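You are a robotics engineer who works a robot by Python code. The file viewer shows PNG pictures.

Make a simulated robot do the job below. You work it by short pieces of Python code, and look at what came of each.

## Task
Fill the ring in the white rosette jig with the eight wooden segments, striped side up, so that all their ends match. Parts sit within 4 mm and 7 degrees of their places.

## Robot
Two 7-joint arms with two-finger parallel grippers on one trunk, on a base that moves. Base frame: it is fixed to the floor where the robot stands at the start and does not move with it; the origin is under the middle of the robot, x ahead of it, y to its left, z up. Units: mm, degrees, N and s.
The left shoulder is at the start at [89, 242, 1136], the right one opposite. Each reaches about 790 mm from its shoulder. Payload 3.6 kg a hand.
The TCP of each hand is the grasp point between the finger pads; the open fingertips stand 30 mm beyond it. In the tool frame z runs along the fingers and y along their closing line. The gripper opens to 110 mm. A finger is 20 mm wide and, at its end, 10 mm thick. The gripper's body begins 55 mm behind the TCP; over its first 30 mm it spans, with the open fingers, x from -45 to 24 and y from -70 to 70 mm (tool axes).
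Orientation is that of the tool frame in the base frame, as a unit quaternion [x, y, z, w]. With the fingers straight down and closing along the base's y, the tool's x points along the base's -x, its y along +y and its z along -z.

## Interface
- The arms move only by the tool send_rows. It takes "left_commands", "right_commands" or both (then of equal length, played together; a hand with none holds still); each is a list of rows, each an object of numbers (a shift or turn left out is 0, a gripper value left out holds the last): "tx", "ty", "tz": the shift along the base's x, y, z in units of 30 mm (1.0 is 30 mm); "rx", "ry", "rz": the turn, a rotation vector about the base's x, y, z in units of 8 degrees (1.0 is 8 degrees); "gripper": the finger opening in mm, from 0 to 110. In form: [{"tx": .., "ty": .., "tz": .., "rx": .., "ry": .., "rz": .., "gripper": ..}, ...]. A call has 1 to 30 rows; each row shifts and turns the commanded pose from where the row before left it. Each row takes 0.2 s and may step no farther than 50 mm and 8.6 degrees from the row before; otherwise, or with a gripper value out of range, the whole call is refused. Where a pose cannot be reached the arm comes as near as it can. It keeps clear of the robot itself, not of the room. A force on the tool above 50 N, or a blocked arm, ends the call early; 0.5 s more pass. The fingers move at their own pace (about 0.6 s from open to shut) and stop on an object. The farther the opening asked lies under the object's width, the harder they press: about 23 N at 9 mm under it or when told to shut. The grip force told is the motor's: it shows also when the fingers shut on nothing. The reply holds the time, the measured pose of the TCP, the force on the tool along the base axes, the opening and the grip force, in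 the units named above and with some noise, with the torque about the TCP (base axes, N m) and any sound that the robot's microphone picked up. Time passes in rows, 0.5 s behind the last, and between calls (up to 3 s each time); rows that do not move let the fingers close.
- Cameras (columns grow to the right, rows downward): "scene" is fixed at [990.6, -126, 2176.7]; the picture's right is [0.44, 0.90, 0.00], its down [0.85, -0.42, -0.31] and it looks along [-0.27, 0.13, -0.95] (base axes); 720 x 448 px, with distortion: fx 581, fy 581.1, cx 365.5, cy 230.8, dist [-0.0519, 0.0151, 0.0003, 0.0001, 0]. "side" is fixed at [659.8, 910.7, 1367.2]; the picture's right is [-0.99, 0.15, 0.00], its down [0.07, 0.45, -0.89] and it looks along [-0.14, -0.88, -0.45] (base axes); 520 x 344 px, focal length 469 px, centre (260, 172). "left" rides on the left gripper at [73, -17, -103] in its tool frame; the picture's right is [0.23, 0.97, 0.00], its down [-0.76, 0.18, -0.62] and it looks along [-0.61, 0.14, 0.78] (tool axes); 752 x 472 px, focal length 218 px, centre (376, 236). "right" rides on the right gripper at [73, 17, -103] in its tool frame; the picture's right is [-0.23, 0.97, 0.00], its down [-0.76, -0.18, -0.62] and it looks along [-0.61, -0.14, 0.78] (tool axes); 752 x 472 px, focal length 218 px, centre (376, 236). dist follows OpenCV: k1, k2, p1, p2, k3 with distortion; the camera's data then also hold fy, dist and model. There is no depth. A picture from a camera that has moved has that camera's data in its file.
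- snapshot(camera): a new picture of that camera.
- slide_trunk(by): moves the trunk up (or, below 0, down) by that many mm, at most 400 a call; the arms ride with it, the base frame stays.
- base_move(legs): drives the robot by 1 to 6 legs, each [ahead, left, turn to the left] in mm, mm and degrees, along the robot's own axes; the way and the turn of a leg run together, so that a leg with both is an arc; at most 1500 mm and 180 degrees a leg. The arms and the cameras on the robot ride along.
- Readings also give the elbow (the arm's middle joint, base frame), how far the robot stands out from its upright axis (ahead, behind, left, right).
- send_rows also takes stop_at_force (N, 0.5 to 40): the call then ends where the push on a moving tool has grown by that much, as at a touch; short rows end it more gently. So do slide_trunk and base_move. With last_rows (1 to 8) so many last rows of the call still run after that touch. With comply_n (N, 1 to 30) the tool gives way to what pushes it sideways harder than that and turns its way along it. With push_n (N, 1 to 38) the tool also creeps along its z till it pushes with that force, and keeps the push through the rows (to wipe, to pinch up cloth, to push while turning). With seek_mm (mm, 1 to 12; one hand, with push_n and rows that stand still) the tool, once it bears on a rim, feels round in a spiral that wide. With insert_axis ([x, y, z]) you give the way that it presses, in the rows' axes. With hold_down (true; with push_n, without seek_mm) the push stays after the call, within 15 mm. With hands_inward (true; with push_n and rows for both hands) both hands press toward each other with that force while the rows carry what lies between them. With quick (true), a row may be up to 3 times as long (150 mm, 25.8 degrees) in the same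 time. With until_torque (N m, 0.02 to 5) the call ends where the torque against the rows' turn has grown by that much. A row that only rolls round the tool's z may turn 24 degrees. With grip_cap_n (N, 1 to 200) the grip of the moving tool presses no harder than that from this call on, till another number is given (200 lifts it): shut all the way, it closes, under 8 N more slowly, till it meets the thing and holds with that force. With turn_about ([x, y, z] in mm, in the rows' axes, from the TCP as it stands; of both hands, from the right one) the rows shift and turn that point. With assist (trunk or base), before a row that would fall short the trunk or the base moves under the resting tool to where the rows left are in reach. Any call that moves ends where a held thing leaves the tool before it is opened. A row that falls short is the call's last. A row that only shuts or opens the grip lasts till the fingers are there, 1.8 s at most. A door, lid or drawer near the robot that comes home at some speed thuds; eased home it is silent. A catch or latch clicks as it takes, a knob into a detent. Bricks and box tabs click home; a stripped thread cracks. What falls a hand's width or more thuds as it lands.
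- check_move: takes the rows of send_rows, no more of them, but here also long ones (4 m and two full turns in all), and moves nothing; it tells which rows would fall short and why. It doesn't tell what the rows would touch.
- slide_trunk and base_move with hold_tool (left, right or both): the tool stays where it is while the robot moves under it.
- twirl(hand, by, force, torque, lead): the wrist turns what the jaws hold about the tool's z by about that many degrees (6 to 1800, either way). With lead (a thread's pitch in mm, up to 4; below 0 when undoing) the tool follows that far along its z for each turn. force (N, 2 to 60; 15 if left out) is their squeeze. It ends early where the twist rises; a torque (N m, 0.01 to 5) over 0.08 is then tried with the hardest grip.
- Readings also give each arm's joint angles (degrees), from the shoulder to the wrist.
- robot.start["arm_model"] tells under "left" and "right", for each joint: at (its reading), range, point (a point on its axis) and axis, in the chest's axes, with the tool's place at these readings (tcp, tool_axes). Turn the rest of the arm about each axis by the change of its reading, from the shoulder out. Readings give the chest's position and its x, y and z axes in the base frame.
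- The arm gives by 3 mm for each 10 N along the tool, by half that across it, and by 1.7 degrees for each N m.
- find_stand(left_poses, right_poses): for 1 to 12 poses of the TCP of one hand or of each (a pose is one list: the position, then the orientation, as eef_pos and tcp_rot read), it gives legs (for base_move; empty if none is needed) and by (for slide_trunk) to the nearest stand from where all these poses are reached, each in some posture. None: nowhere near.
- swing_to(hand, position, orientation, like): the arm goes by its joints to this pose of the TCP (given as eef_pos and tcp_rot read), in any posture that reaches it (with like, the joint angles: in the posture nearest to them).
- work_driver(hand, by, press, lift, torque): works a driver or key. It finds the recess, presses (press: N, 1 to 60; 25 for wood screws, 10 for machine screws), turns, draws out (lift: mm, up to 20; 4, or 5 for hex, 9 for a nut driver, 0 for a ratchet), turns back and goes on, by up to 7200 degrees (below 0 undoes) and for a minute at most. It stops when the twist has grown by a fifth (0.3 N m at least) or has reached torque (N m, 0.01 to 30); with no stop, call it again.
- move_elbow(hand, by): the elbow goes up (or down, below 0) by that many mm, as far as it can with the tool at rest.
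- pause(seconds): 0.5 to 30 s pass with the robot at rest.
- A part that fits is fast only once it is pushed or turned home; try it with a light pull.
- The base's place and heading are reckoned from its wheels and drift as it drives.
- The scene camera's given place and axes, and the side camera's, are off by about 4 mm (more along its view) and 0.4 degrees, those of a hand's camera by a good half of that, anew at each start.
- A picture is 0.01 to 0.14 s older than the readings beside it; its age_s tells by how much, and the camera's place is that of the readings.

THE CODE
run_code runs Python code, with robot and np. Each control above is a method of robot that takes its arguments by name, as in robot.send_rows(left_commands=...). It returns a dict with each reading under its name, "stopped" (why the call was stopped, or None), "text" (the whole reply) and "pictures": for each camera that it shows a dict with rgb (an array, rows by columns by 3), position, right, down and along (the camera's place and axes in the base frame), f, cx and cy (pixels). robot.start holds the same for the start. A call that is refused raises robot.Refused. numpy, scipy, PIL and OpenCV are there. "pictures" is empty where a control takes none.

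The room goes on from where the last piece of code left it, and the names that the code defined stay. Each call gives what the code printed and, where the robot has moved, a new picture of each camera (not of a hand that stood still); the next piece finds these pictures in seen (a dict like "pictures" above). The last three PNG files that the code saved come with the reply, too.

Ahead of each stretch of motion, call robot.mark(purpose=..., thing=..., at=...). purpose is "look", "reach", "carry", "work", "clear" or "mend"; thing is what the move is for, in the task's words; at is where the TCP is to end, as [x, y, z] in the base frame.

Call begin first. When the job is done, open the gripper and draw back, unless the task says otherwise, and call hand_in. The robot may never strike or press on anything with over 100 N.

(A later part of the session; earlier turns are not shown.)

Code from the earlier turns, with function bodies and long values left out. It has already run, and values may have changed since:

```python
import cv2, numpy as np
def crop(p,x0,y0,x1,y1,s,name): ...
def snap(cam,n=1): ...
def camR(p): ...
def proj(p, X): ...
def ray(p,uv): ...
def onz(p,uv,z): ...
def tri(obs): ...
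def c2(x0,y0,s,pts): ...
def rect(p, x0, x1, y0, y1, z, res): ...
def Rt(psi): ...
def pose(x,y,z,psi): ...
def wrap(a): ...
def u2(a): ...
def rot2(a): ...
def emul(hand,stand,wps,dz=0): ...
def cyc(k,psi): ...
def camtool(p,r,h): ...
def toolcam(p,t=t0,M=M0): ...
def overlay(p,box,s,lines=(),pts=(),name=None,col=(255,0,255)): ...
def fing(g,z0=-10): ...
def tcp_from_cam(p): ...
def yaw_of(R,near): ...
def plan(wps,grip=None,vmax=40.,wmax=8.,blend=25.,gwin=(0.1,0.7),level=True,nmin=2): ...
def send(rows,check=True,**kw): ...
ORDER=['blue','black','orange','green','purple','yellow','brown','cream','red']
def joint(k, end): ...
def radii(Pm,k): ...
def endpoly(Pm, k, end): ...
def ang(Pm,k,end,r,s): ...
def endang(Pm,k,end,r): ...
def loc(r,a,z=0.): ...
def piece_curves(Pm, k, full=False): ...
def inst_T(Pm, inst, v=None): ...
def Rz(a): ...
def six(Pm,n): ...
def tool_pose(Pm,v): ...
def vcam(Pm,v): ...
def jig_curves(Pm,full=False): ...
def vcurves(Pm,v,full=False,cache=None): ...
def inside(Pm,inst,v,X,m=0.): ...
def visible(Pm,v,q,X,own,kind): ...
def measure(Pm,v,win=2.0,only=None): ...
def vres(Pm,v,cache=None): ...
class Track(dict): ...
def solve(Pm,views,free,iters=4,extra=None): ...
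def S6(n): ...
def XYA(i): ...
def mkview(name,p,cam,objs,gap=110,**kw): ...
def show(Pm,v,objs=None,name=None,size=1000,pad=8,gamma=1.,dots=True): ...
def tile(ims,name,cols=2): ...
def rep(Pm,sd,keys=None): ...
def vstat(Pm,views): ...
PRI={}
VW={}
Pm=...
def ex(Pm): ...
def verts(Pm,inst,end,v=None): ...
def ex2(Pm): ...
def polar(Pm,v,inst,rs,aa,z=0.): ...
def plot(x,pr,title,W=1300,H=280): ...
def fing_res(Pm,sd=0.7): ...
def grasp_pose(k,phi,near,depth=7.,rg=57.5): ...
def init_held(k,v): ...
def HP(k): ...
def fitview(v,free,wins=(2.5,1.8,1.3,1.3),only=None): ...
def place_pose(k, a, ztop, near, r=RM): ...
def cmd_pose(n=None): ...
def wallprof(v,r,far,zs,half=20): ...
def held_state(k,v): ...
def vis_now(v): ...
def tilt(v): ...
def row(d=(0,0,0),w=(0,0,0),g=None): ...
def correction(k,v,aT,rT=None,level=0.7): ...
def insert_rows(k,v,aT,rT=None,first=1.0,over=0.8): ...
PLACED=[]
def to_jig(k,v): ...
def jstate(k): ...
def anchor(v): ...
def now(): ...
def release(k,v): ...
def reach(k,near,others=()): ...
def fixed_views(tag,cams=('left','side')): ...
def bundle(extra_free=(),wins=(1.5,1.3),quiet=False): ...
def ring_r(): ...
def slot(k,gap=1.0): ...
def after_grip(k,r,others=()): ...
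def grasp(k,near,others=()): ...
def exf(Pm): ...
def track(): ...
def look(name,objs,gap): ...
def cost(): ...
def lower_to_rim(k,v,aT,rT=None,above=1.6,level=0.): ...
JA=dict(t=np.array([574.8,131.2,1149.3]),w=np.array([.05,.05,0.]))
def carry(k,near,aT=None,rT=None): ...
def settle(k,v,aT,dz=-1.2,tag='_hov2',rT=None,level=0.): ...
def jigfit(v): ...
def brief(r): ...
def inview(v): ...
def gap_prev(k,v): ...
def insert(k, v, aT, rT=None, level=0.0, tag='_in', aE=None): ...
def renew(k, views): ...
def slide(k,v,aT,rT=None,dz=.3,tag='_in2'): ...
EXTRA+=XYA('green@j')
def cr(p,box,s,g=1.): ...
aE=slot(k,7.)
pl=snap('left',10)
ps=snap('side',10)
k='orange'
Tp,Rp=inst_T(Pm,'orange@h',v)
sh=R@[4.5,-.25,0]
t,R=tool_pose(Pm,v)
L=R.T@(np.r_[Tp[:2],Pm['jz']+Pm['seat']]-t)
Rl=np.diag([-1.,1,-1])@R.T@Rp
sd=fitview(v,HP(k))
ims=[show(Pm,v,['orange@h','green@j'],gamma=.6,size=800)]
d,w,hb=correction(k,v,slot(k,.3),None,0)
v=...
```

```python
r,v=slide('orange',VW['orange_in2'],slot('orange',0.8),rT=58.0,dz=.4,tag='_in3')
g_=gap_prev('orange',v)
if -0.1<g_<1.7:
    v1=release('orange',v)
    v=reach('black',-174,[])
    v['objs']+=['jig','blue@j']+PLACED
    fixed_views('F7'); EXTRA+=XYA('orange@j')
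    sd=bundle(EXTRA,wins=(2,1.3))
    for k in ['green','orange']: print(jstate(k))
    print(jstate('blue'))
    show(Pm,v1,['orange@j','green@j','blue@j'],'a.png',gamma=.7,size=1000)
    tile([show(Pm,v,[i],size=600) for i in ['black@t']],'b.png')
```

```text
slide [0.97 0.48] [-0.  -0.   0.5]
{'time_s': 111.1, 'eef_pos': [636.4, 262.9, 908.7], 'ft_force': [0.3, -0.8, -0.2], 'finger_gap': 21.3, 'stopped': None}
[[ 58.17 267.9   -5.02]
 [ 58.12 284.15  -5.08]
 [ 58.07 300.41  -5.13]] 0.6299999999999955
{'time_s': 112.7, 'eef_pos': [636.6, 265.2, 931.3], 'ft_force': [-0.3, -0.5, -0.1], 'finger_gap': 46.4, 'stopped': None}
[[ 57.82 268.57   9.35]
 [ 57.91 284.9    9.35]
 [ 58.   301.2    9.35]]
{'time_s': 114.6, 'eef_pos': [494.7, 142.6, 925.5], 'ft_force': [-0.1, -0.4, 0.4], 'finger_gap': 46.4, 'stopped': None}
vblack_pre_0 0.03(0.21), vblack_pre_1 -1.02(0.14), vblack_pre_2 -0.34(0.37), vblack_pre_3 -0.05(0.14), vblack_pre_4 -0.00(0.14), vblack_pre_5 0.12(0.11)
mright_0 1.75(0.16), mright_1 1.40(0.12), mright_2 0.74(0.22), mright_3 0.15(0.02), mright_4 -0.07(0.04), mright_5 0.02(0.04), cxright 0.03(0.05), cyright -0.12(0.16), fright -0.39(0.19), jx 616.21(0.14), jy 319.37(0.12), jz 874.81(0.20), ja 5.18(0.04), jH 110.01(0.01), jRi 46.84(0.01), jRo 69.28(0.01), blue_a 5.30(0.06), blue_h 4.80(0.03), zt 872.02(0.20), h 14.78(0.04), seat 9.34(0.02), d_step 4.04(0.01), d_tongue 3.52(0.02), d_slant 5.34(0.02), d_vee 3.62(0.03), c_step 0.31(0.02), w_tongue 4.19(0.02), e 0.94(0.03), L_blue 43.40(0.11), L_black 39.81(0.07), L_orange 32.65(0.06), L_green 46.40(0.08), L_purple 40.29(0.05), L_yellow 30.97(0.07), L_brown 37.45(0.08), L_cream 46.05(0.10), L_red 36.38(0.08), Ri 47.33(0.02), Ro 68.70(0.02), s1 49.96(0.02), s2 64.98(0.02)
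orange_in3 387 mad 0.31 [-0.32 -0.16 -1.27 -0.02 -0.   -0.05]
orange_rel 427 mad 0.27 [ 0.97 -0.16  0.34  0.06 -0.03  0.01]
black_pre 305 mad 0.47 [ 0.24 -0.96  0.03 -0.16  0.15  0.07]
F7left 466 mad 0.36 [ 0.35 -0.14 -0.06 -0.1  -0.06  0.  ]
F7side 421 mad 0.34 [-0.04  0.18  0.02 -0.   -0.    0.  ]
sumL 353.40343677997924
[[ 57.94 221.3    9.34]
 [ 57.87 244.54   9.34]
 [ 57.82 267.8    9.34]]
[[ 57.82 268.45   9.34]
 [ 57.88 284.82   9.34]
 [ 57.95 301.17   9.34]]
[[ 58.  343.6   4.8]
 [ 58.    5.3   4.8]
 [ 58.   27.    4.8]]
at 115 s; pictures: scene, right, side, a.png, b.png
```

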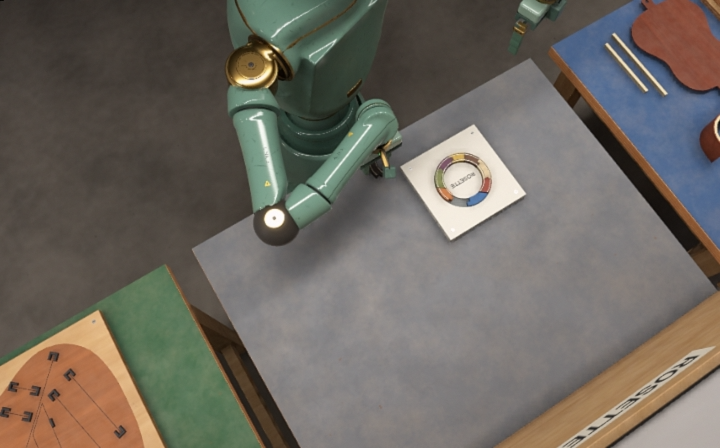

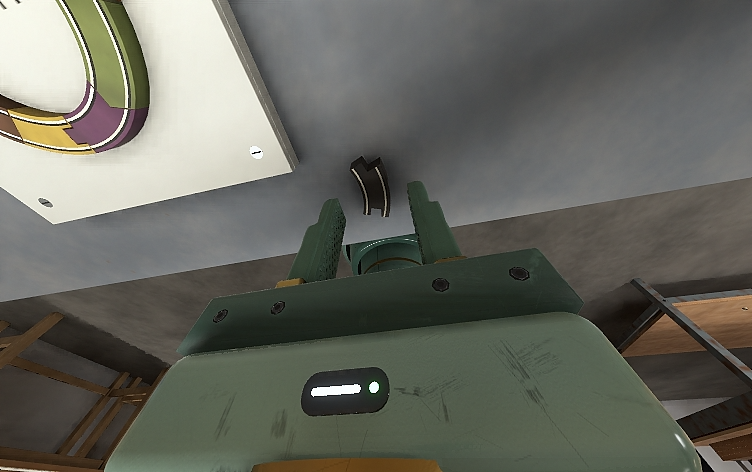

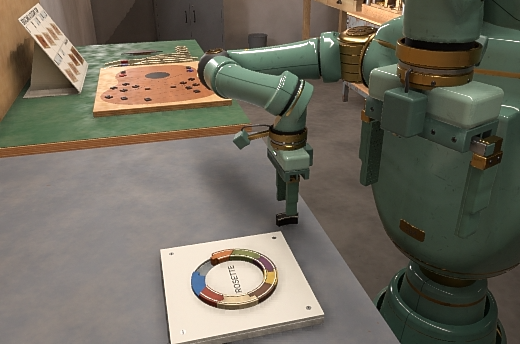

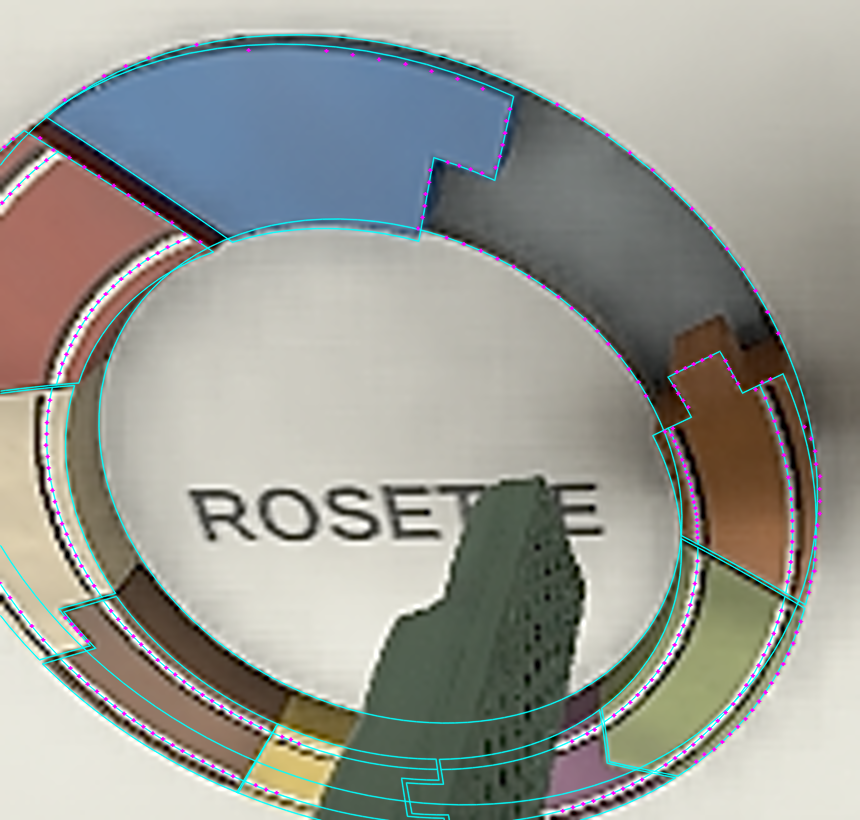

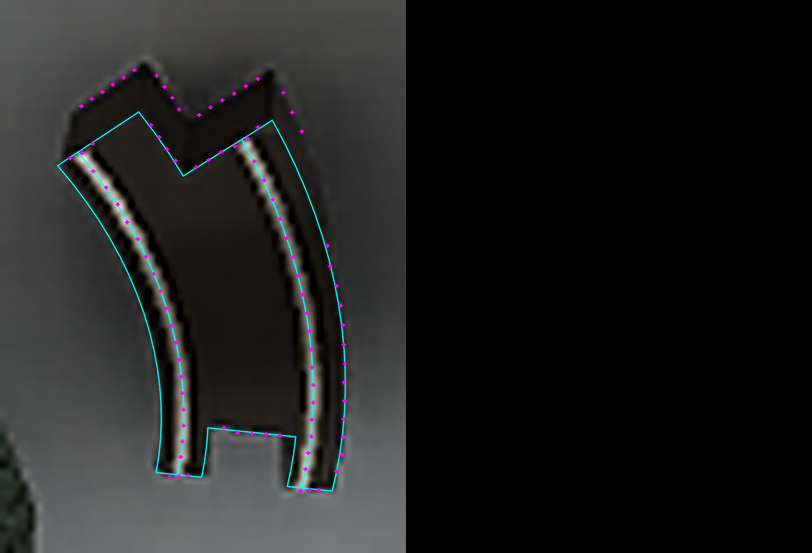

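```python
r,v=grasp('black',-174,[])
v['objs']+=['jig']
ims=[show(Pm,v,['black@h'],size=700,gamma=.6)]
def aB(): return (jstate('orange')[2,1]+jstate('blue')[0,1])/2
if 19<r['right_finger_gap']<24:
    JA['t']=np.array([576.,133.2,1149.5])
    r,v=carry('black',-128,aB(),58.0)
    sd=bundle(EXTRA,wins=(2,1.3)); rep(Pm,sd,HP('black'))
    ims.append(show(Pm,v,['black@h','orange@j','blue@j'],size=1000,gamma=.6)); print(jstate('orange'),held_state('black',v),jstate('blue'),tilt(v))
    print(tool_pose(Pm,v)[0]-cmd_pose()[0],correction('black',v,aB(),58.,0))
tile(ims,'a.png')
```

```text
to grasp [ -1.62   0.38 -29.    -0.25]
{'time_s': 116.4, 'eef_pos': [492.6, 143.5, 897.7], 'ft_force': [-0.5, 0.5, 0.3], 'mean force': [-0.41, 0.33, 0.44], 'finger_gap': 21.5, 'stopped': None}
black@hx 0.82(0.15), black@hy 0.19(0.05), black@hz 23.11(0.24), black@ha 91.15(0.19), black@hrx 0.19(0.30), black@hry -0.04(0.27)
black_grip 69 mad 0.30 [ 0.17  0.34  0.07 -0.23 -0.01  0.21]
pose differs [489.48948248 141.50495231 886.75629764] [493.07762085 143.23417425 894.95124753]
pose differs [489.48948248 141.50495231 886.75629764] [493.07762085 143.23417425 894.95124753]
{'time_s': 119.0, 'eef_pos': [660.7, 284.2, 924.2], 'ft_force': [0.1, 0.2, -0.5], 'finger_gap': 21.5, 'stopped': None}
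mright_0 1.75(0.15), mright_1 1.42(0.12), mright_2 0.70(0.21), mright_3 0.15(0.02), mright_4 -0.07(0.04), mright_5 0.02(0.04), cxright 0.03(0.05), cyright -0.11(0.16), fright -0.38(0.19), jx 616.19(0.13), jy 319.38(0.12), jz 874.82(0.19), ja 5.19(0.03), jH 110.02(0.01), jRi 46.85(0.01), jRo 69.29(0.01), blue_a 5.30(0.06), blue_h 4.80(0.03), zt 872.04(0.20), h 14.78(0.04), seat 9.34(0.02), d_step 4.04(0.01), d_tongue 3.52(0.02), d_slant 5.34(0.02), d_vee 3.62(0.03), c_step 0.31(0.02), w_tongue 4.19(0.02), e 0.94(0.03), L_blue 43.40(0.11), L_black 39.82(0.06), L_orange 32.65(0.06), L_green 46.40(0.08), L_purple 40.29(0.05), L_yellow 30.97(0.07), L_brown 37.45(0.08), L_cream 46.05(0.10), L_red 36.39(0.08), Ri 47.33(0.02), Ro 68.70(0.02), s1 49.96(0.02), s2 64.98(0.02)
black_pre 306 mad 0.46 [ 0.24 -0.96  0.03 -0.15  0.15  0.07]
F7left 466 mad 0.37 [ 0.34 -0.14 -0.07 -0.1  -0.06  0.01]
F7side 420 mad 0.34 [-0.04  0.19  0.02 -0.   -0.    0.  ]
black_grip 141 mad 0.32 [-0.68 -0.42  0.56  0.07 -0.02 -0.03]
black_hov 440 mad 0.35 [ 1.08 -0.85 -0.27  0.06  0.    0.06]
sumL 353.42215642851306
black@hx 0.68(0.17), black@hy 0.16(0.11), black@hz 23.36(0.26), black@ha 91.27(0.14), black@hrx 0.06(0.26), black@hry -0.12(0.25)
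[[ 57.81 268.46   9.34]
 [ 57.87 284.83   9.34]
 [ 57.95 301.18   9.34]] [[ 56.55 302.23  10.99]
 [ 56.46 322.67  11.07]
 [ 56.57 343.11  11.13]] [[ 58.  343.6   4.8]
 [ 58.    5.3   4.8]
 [ 58.   27.    4.8]] [ 5.43684377e-02 -1.66668913e-01  1.23094303e-04]
[ 578.48491445  136.1613266  1157.03546873] (array([ 1.04525175, -1.15489915]), array([-0.        ,  0.        , -0.26076298]), np.float64(11.071804541694519))
at 119 s; pictures: scene, right, side, a.png
```

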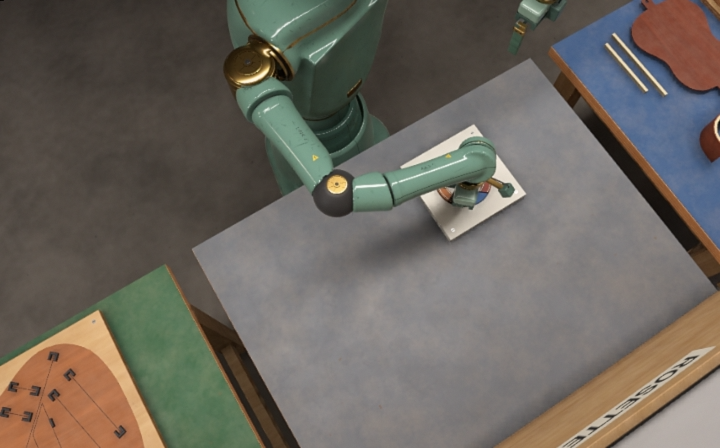

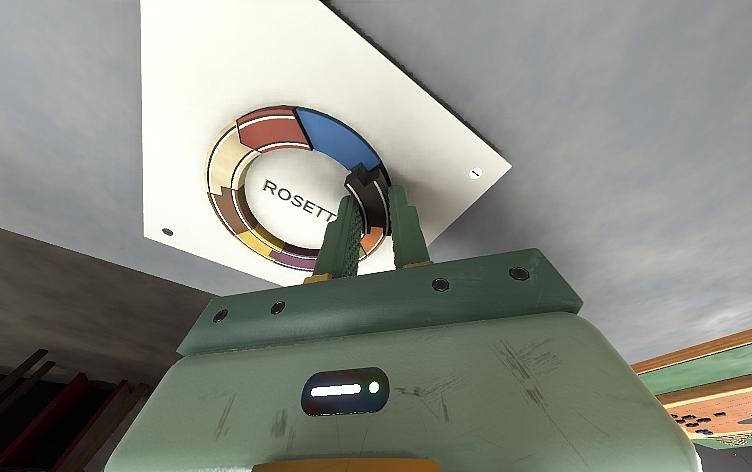

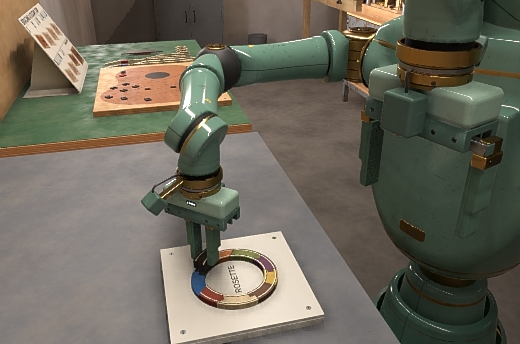

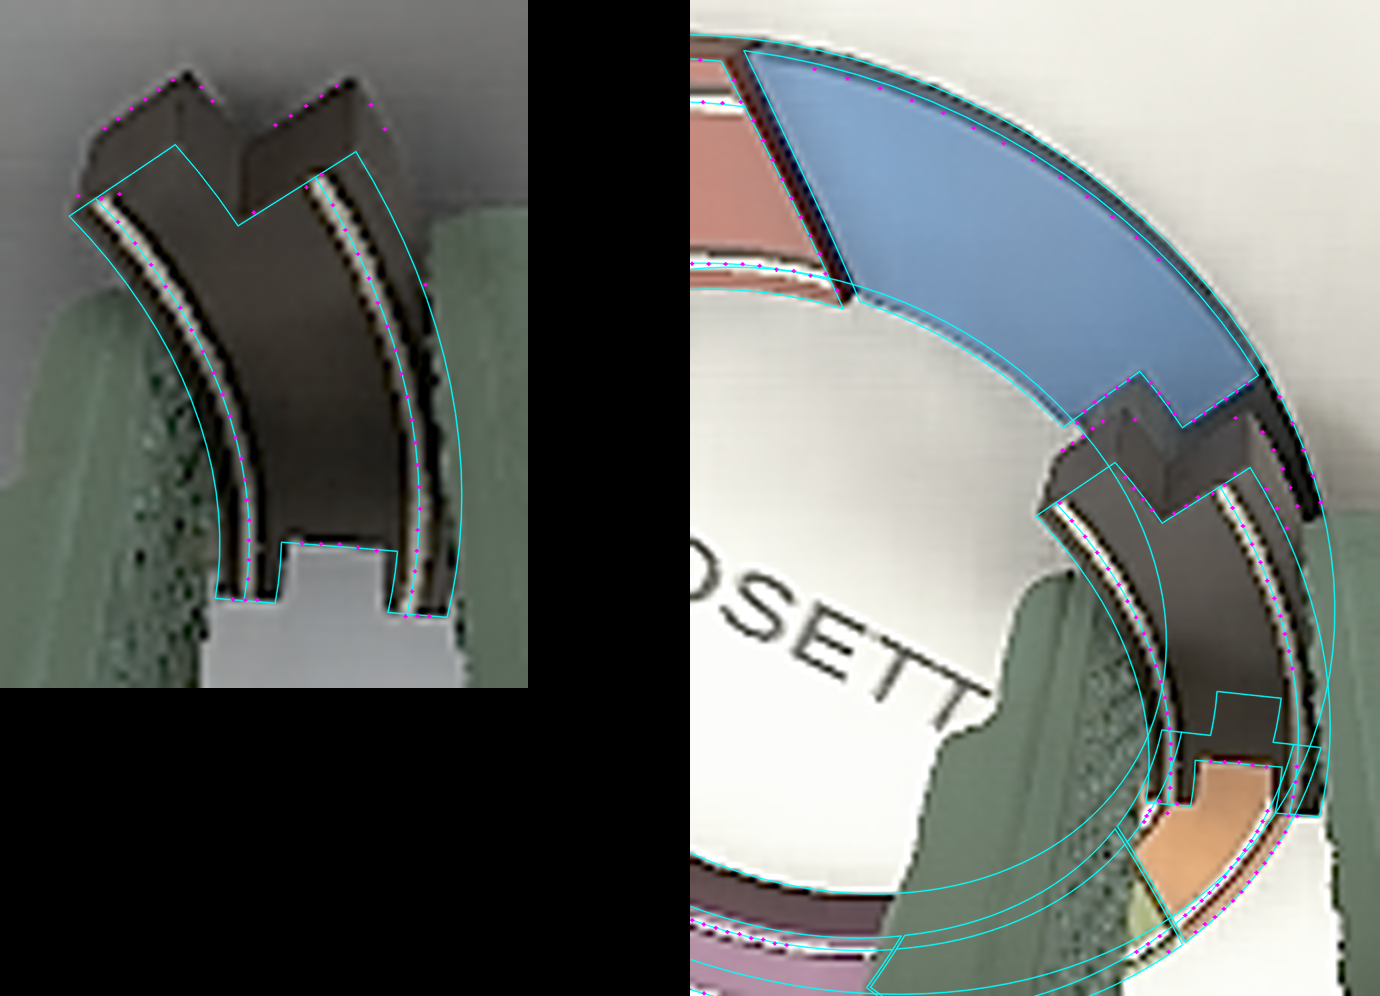

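```python
k='black'
v=settle(k,VW['black_hov'],aB(),dz=-.7,rT=57.95)
d,w,hb=correction(k,v,aB(),58.,0); print(d,w,hb)
if np.linalg.norm(d)<1.1:
    r,v=lower_to_rim(k,v,aB(),58.,above=1.8)
    d,w,hb=correction(k,v,aB(),None,0); print(d,w,hb)
    if not r['stopped'] and np.linalg.norm(d)<1.1 and hb<2.8 and r['right_ft_force'][2]<1.4:
        r,v=insert(k,v,aB()); print(gap_prev(k,v))
show(Pm,v,['black@h','orange@j','blue@j'],'a.png',size=1000,gamma=.6);
```

```text
corr [ 1.01 -1.12] [-0.    0.   -0.26]
{'time_s': 119.7, 'eef_pos': [662.3, 283.2, 925.9], 'ft_force': [0.5, 0.8, -1.0], 'finger_gap': 21.5, 'stopped': None}
[[ 58.21 303.05  10.73]
 [ 58.31 322.87  10.81]
 [ 58.38 342.66  10.86]] [ 5.92758610e-02 -1.32152962e-01  7.43890358e-05]
[-0.54511276 -0.19088438] [-0.          0.         -0.22183423] 10.809981315755863
corr [-0.55 -0.19] [-0.    0.   -0.22]
{'time_s': 121.3, 'eef_pos': [660.6, 282.6, 915.8], 'ft_force': [-0.3, 0.2, 0.0], 'finger_gap': 21.5, 'stopped': None}
[[ 57.9  301.79   1.18]
 [ 57.77 321.76   1.23]
 [ 57.66 341.77   1.27]] [ 1.63548942e-02 -8.20535518e-02  2.99936723e-05]
[0.631285   0.31562294] [-0.          0.          0.29217885] 1.2348300234942826
corr [0.63 0.32] [-0.    0.    0.29] slide [0. 0.] [0. 0. 0.]
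{'time_s': 122.9, 'eef_pos': [662.9, 284.1, 909.7], 'ft_force': [-0.8, 0.2, -0.2], 'mean force': [-0.54, 0.67, -0.64], 'finger_gap': 21.5, 'stopped': None}
[[ 58.04 303.18  -5.78]
 [ 58.2  323.05  -5.75]
 [ 58.33 342.87  -5.73]]
black_in 413 mad 0.42 [-0.74  1.25 -0.24  0.12 -0.   -0.02]
2.0
at 123 s; pictures: scene, right, side, a.png
```

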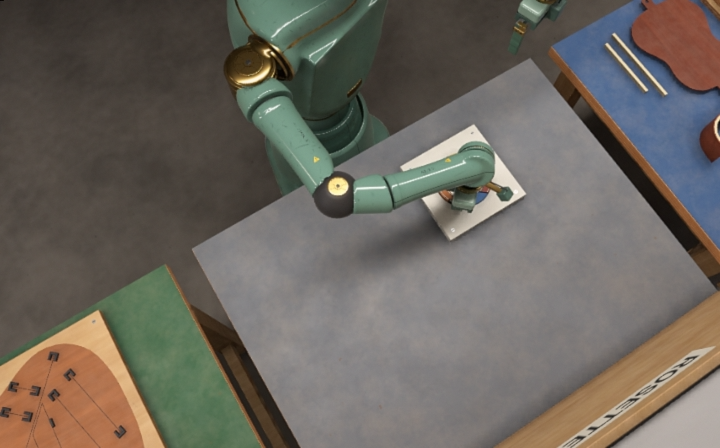

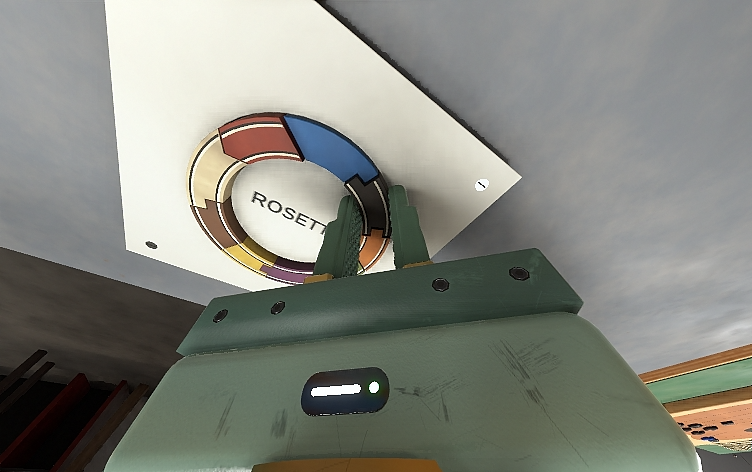

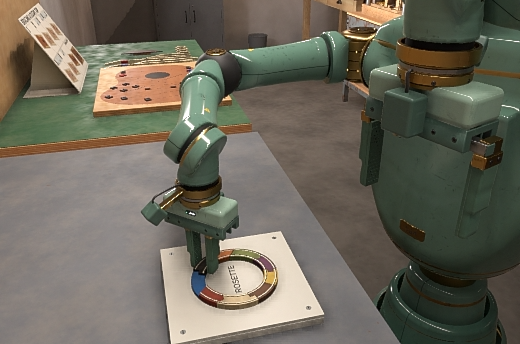

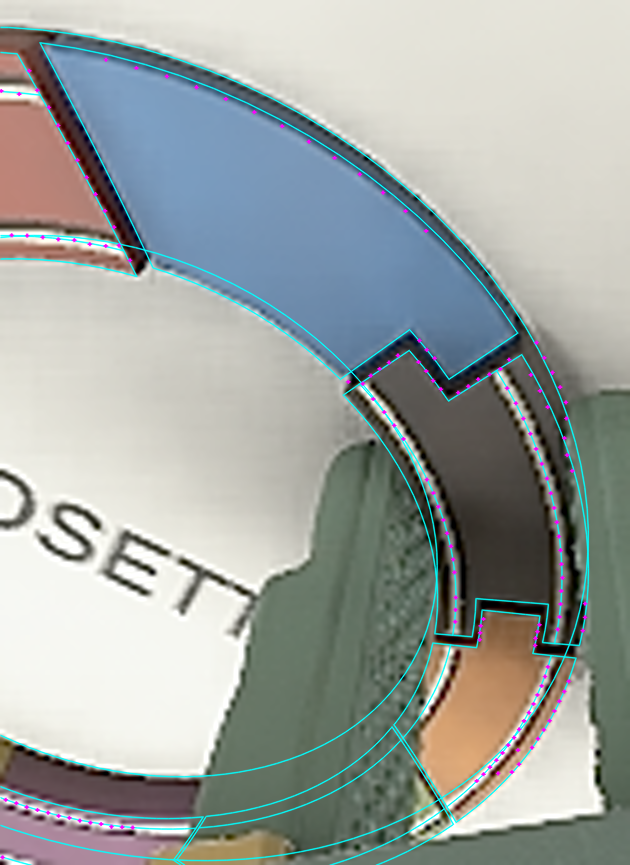

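```python
v=VW['black_in']; anchor(v); to_jig('black',v); t,R,psi=now()
end=[590,150,1060]
rows=[row(g=44)]+plan([[t[0],t[1],t[2]+60,psi],end+[psi]],blend=25)
robot.mark(purpose='clear',thing='black wooden segment',at=end)
r=send(rows)
vf=look('final',['jig','blue@j']+PLACED,r['right_finger_gap']); jigfit(vf)
vs=[vf]+fixed_views('F8',('left','side','scene'))
for i in PLACED:
    Pm[i+'z']=0.
    for s in 'xy': PRI[i+s]=(Pm[i+s],1.)
for win in(2,1.5):
    for vv in vs: measure(Pm,vv,win)
    sd=solve(Pm,vs,sum([XYA(i)+[i+'z'] for i in PLACED],[])+sum([S6('v'+vv['name']) for vv in vs],[]),iters=3)
g=(360-sum(Pm['L_'+k] for k in ORDER))/9; a=Pm['blue_a']+Pm['L_blue']/2
for k in ORDER[:0:-1]:
    a+=g+Pm['L_'+k]/2; e=np.array([Pm[k+'@jx'],Pm[k+'@jy']])-58*u2(a)
    print('%-7s off %.1f mm, turn %.1f deg, top %.1f mm above jig'%(k,np.linalg.norm(e),wrap(Pm[k+'@ja']-a),Pm['seat']+Pm[k+'@jz'])); a+=Pm['L_'+k]/2
tile([rect(vcam(Pm,vv),536,696,239,399,Pm['jz']+9.35,0.27) for vv in vs],'a.png')
```

```text
{'time_s': 125.4, 'eef_pos': [589.0, 148.7, 1060.7], 'ft_force': [-0.4, 0.0, 0.1], 'finger_gap': 43.7, 'stopped': None}
red     off 0.3 mm, turn 0.2 deg, top 9.5 mm above jig
cream   off 0.0 mm, turn -0.8 deg, top 10.1 mm above jig
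brown   off 0.3 mm, turn 0.3 deg, top 9.6 mm above jig
yellow  off 1.1 mm, turn -1.0 deg, top 9.8 mm above jig
purple  off 1.1 mm, turn -0.9 deg, top 9.3 mm above jig
green   off 1.2 mm, turn -0.5 deg, top 9.5 mm above jig
orange  off 1.2 mm, turn -1.3 deg, top 9.5 mm above jig
black   off 0.9 mm, turn 0.5 deg, top 9.4 mm above jig
at 125 s; pictures: scene, right, side, a.png
```

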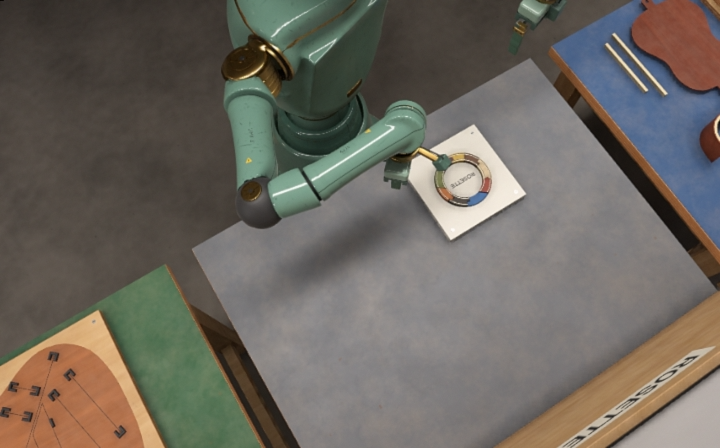

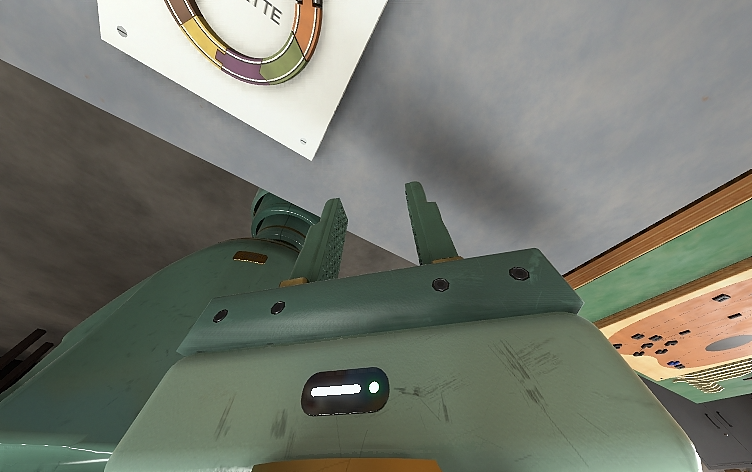

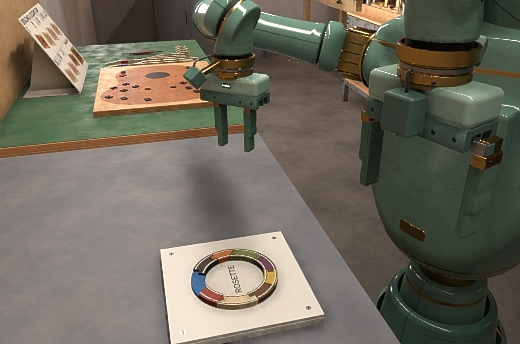

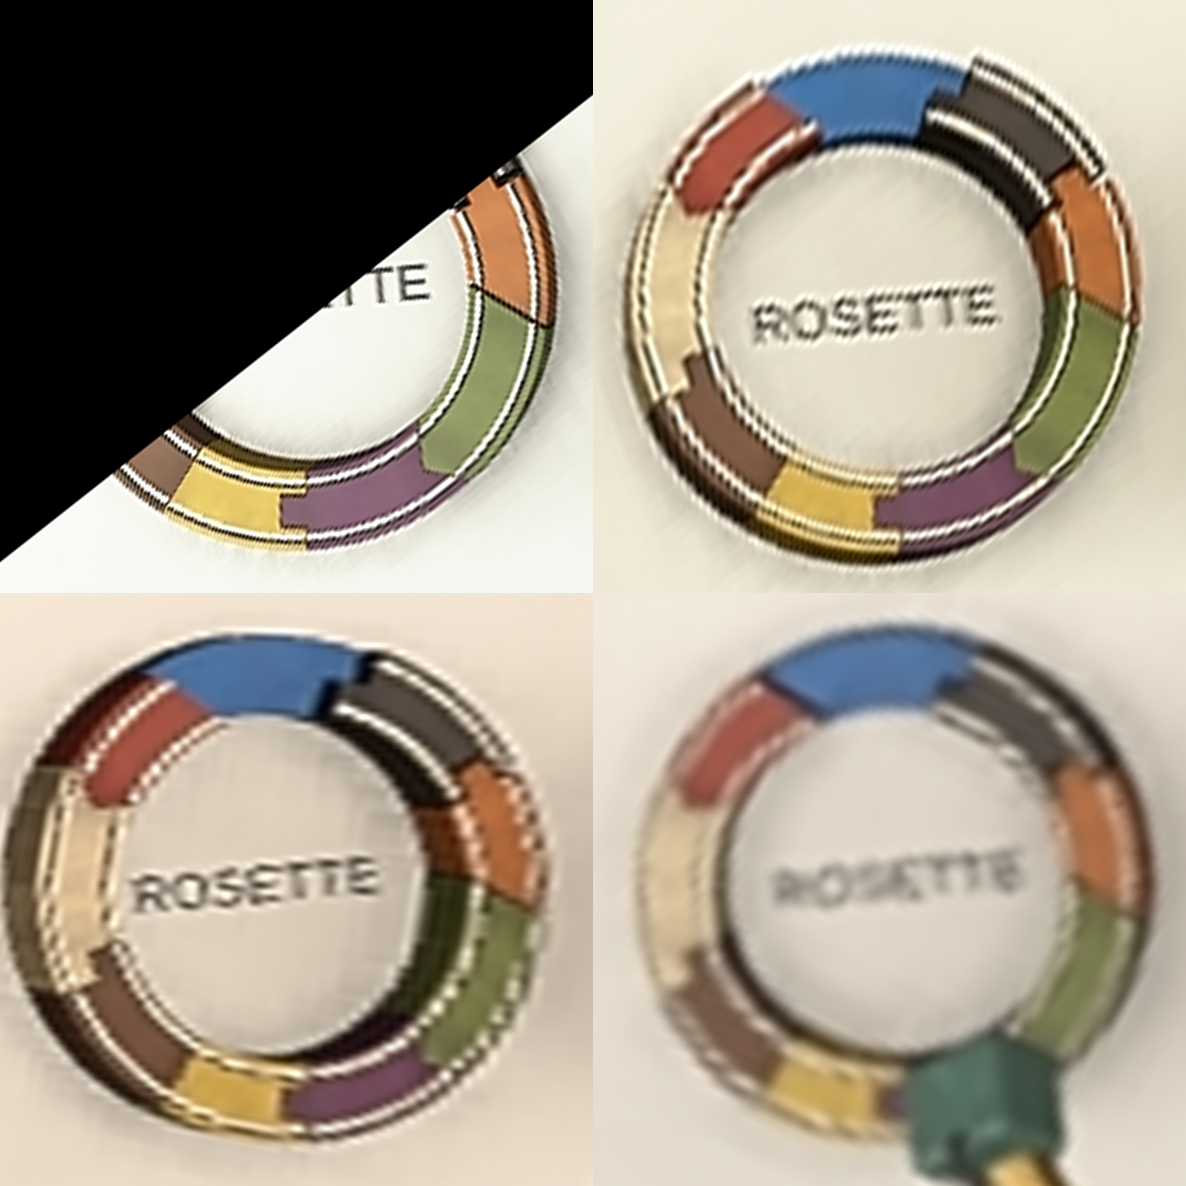

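Request:
hand_in()

```text
Handed in.
```

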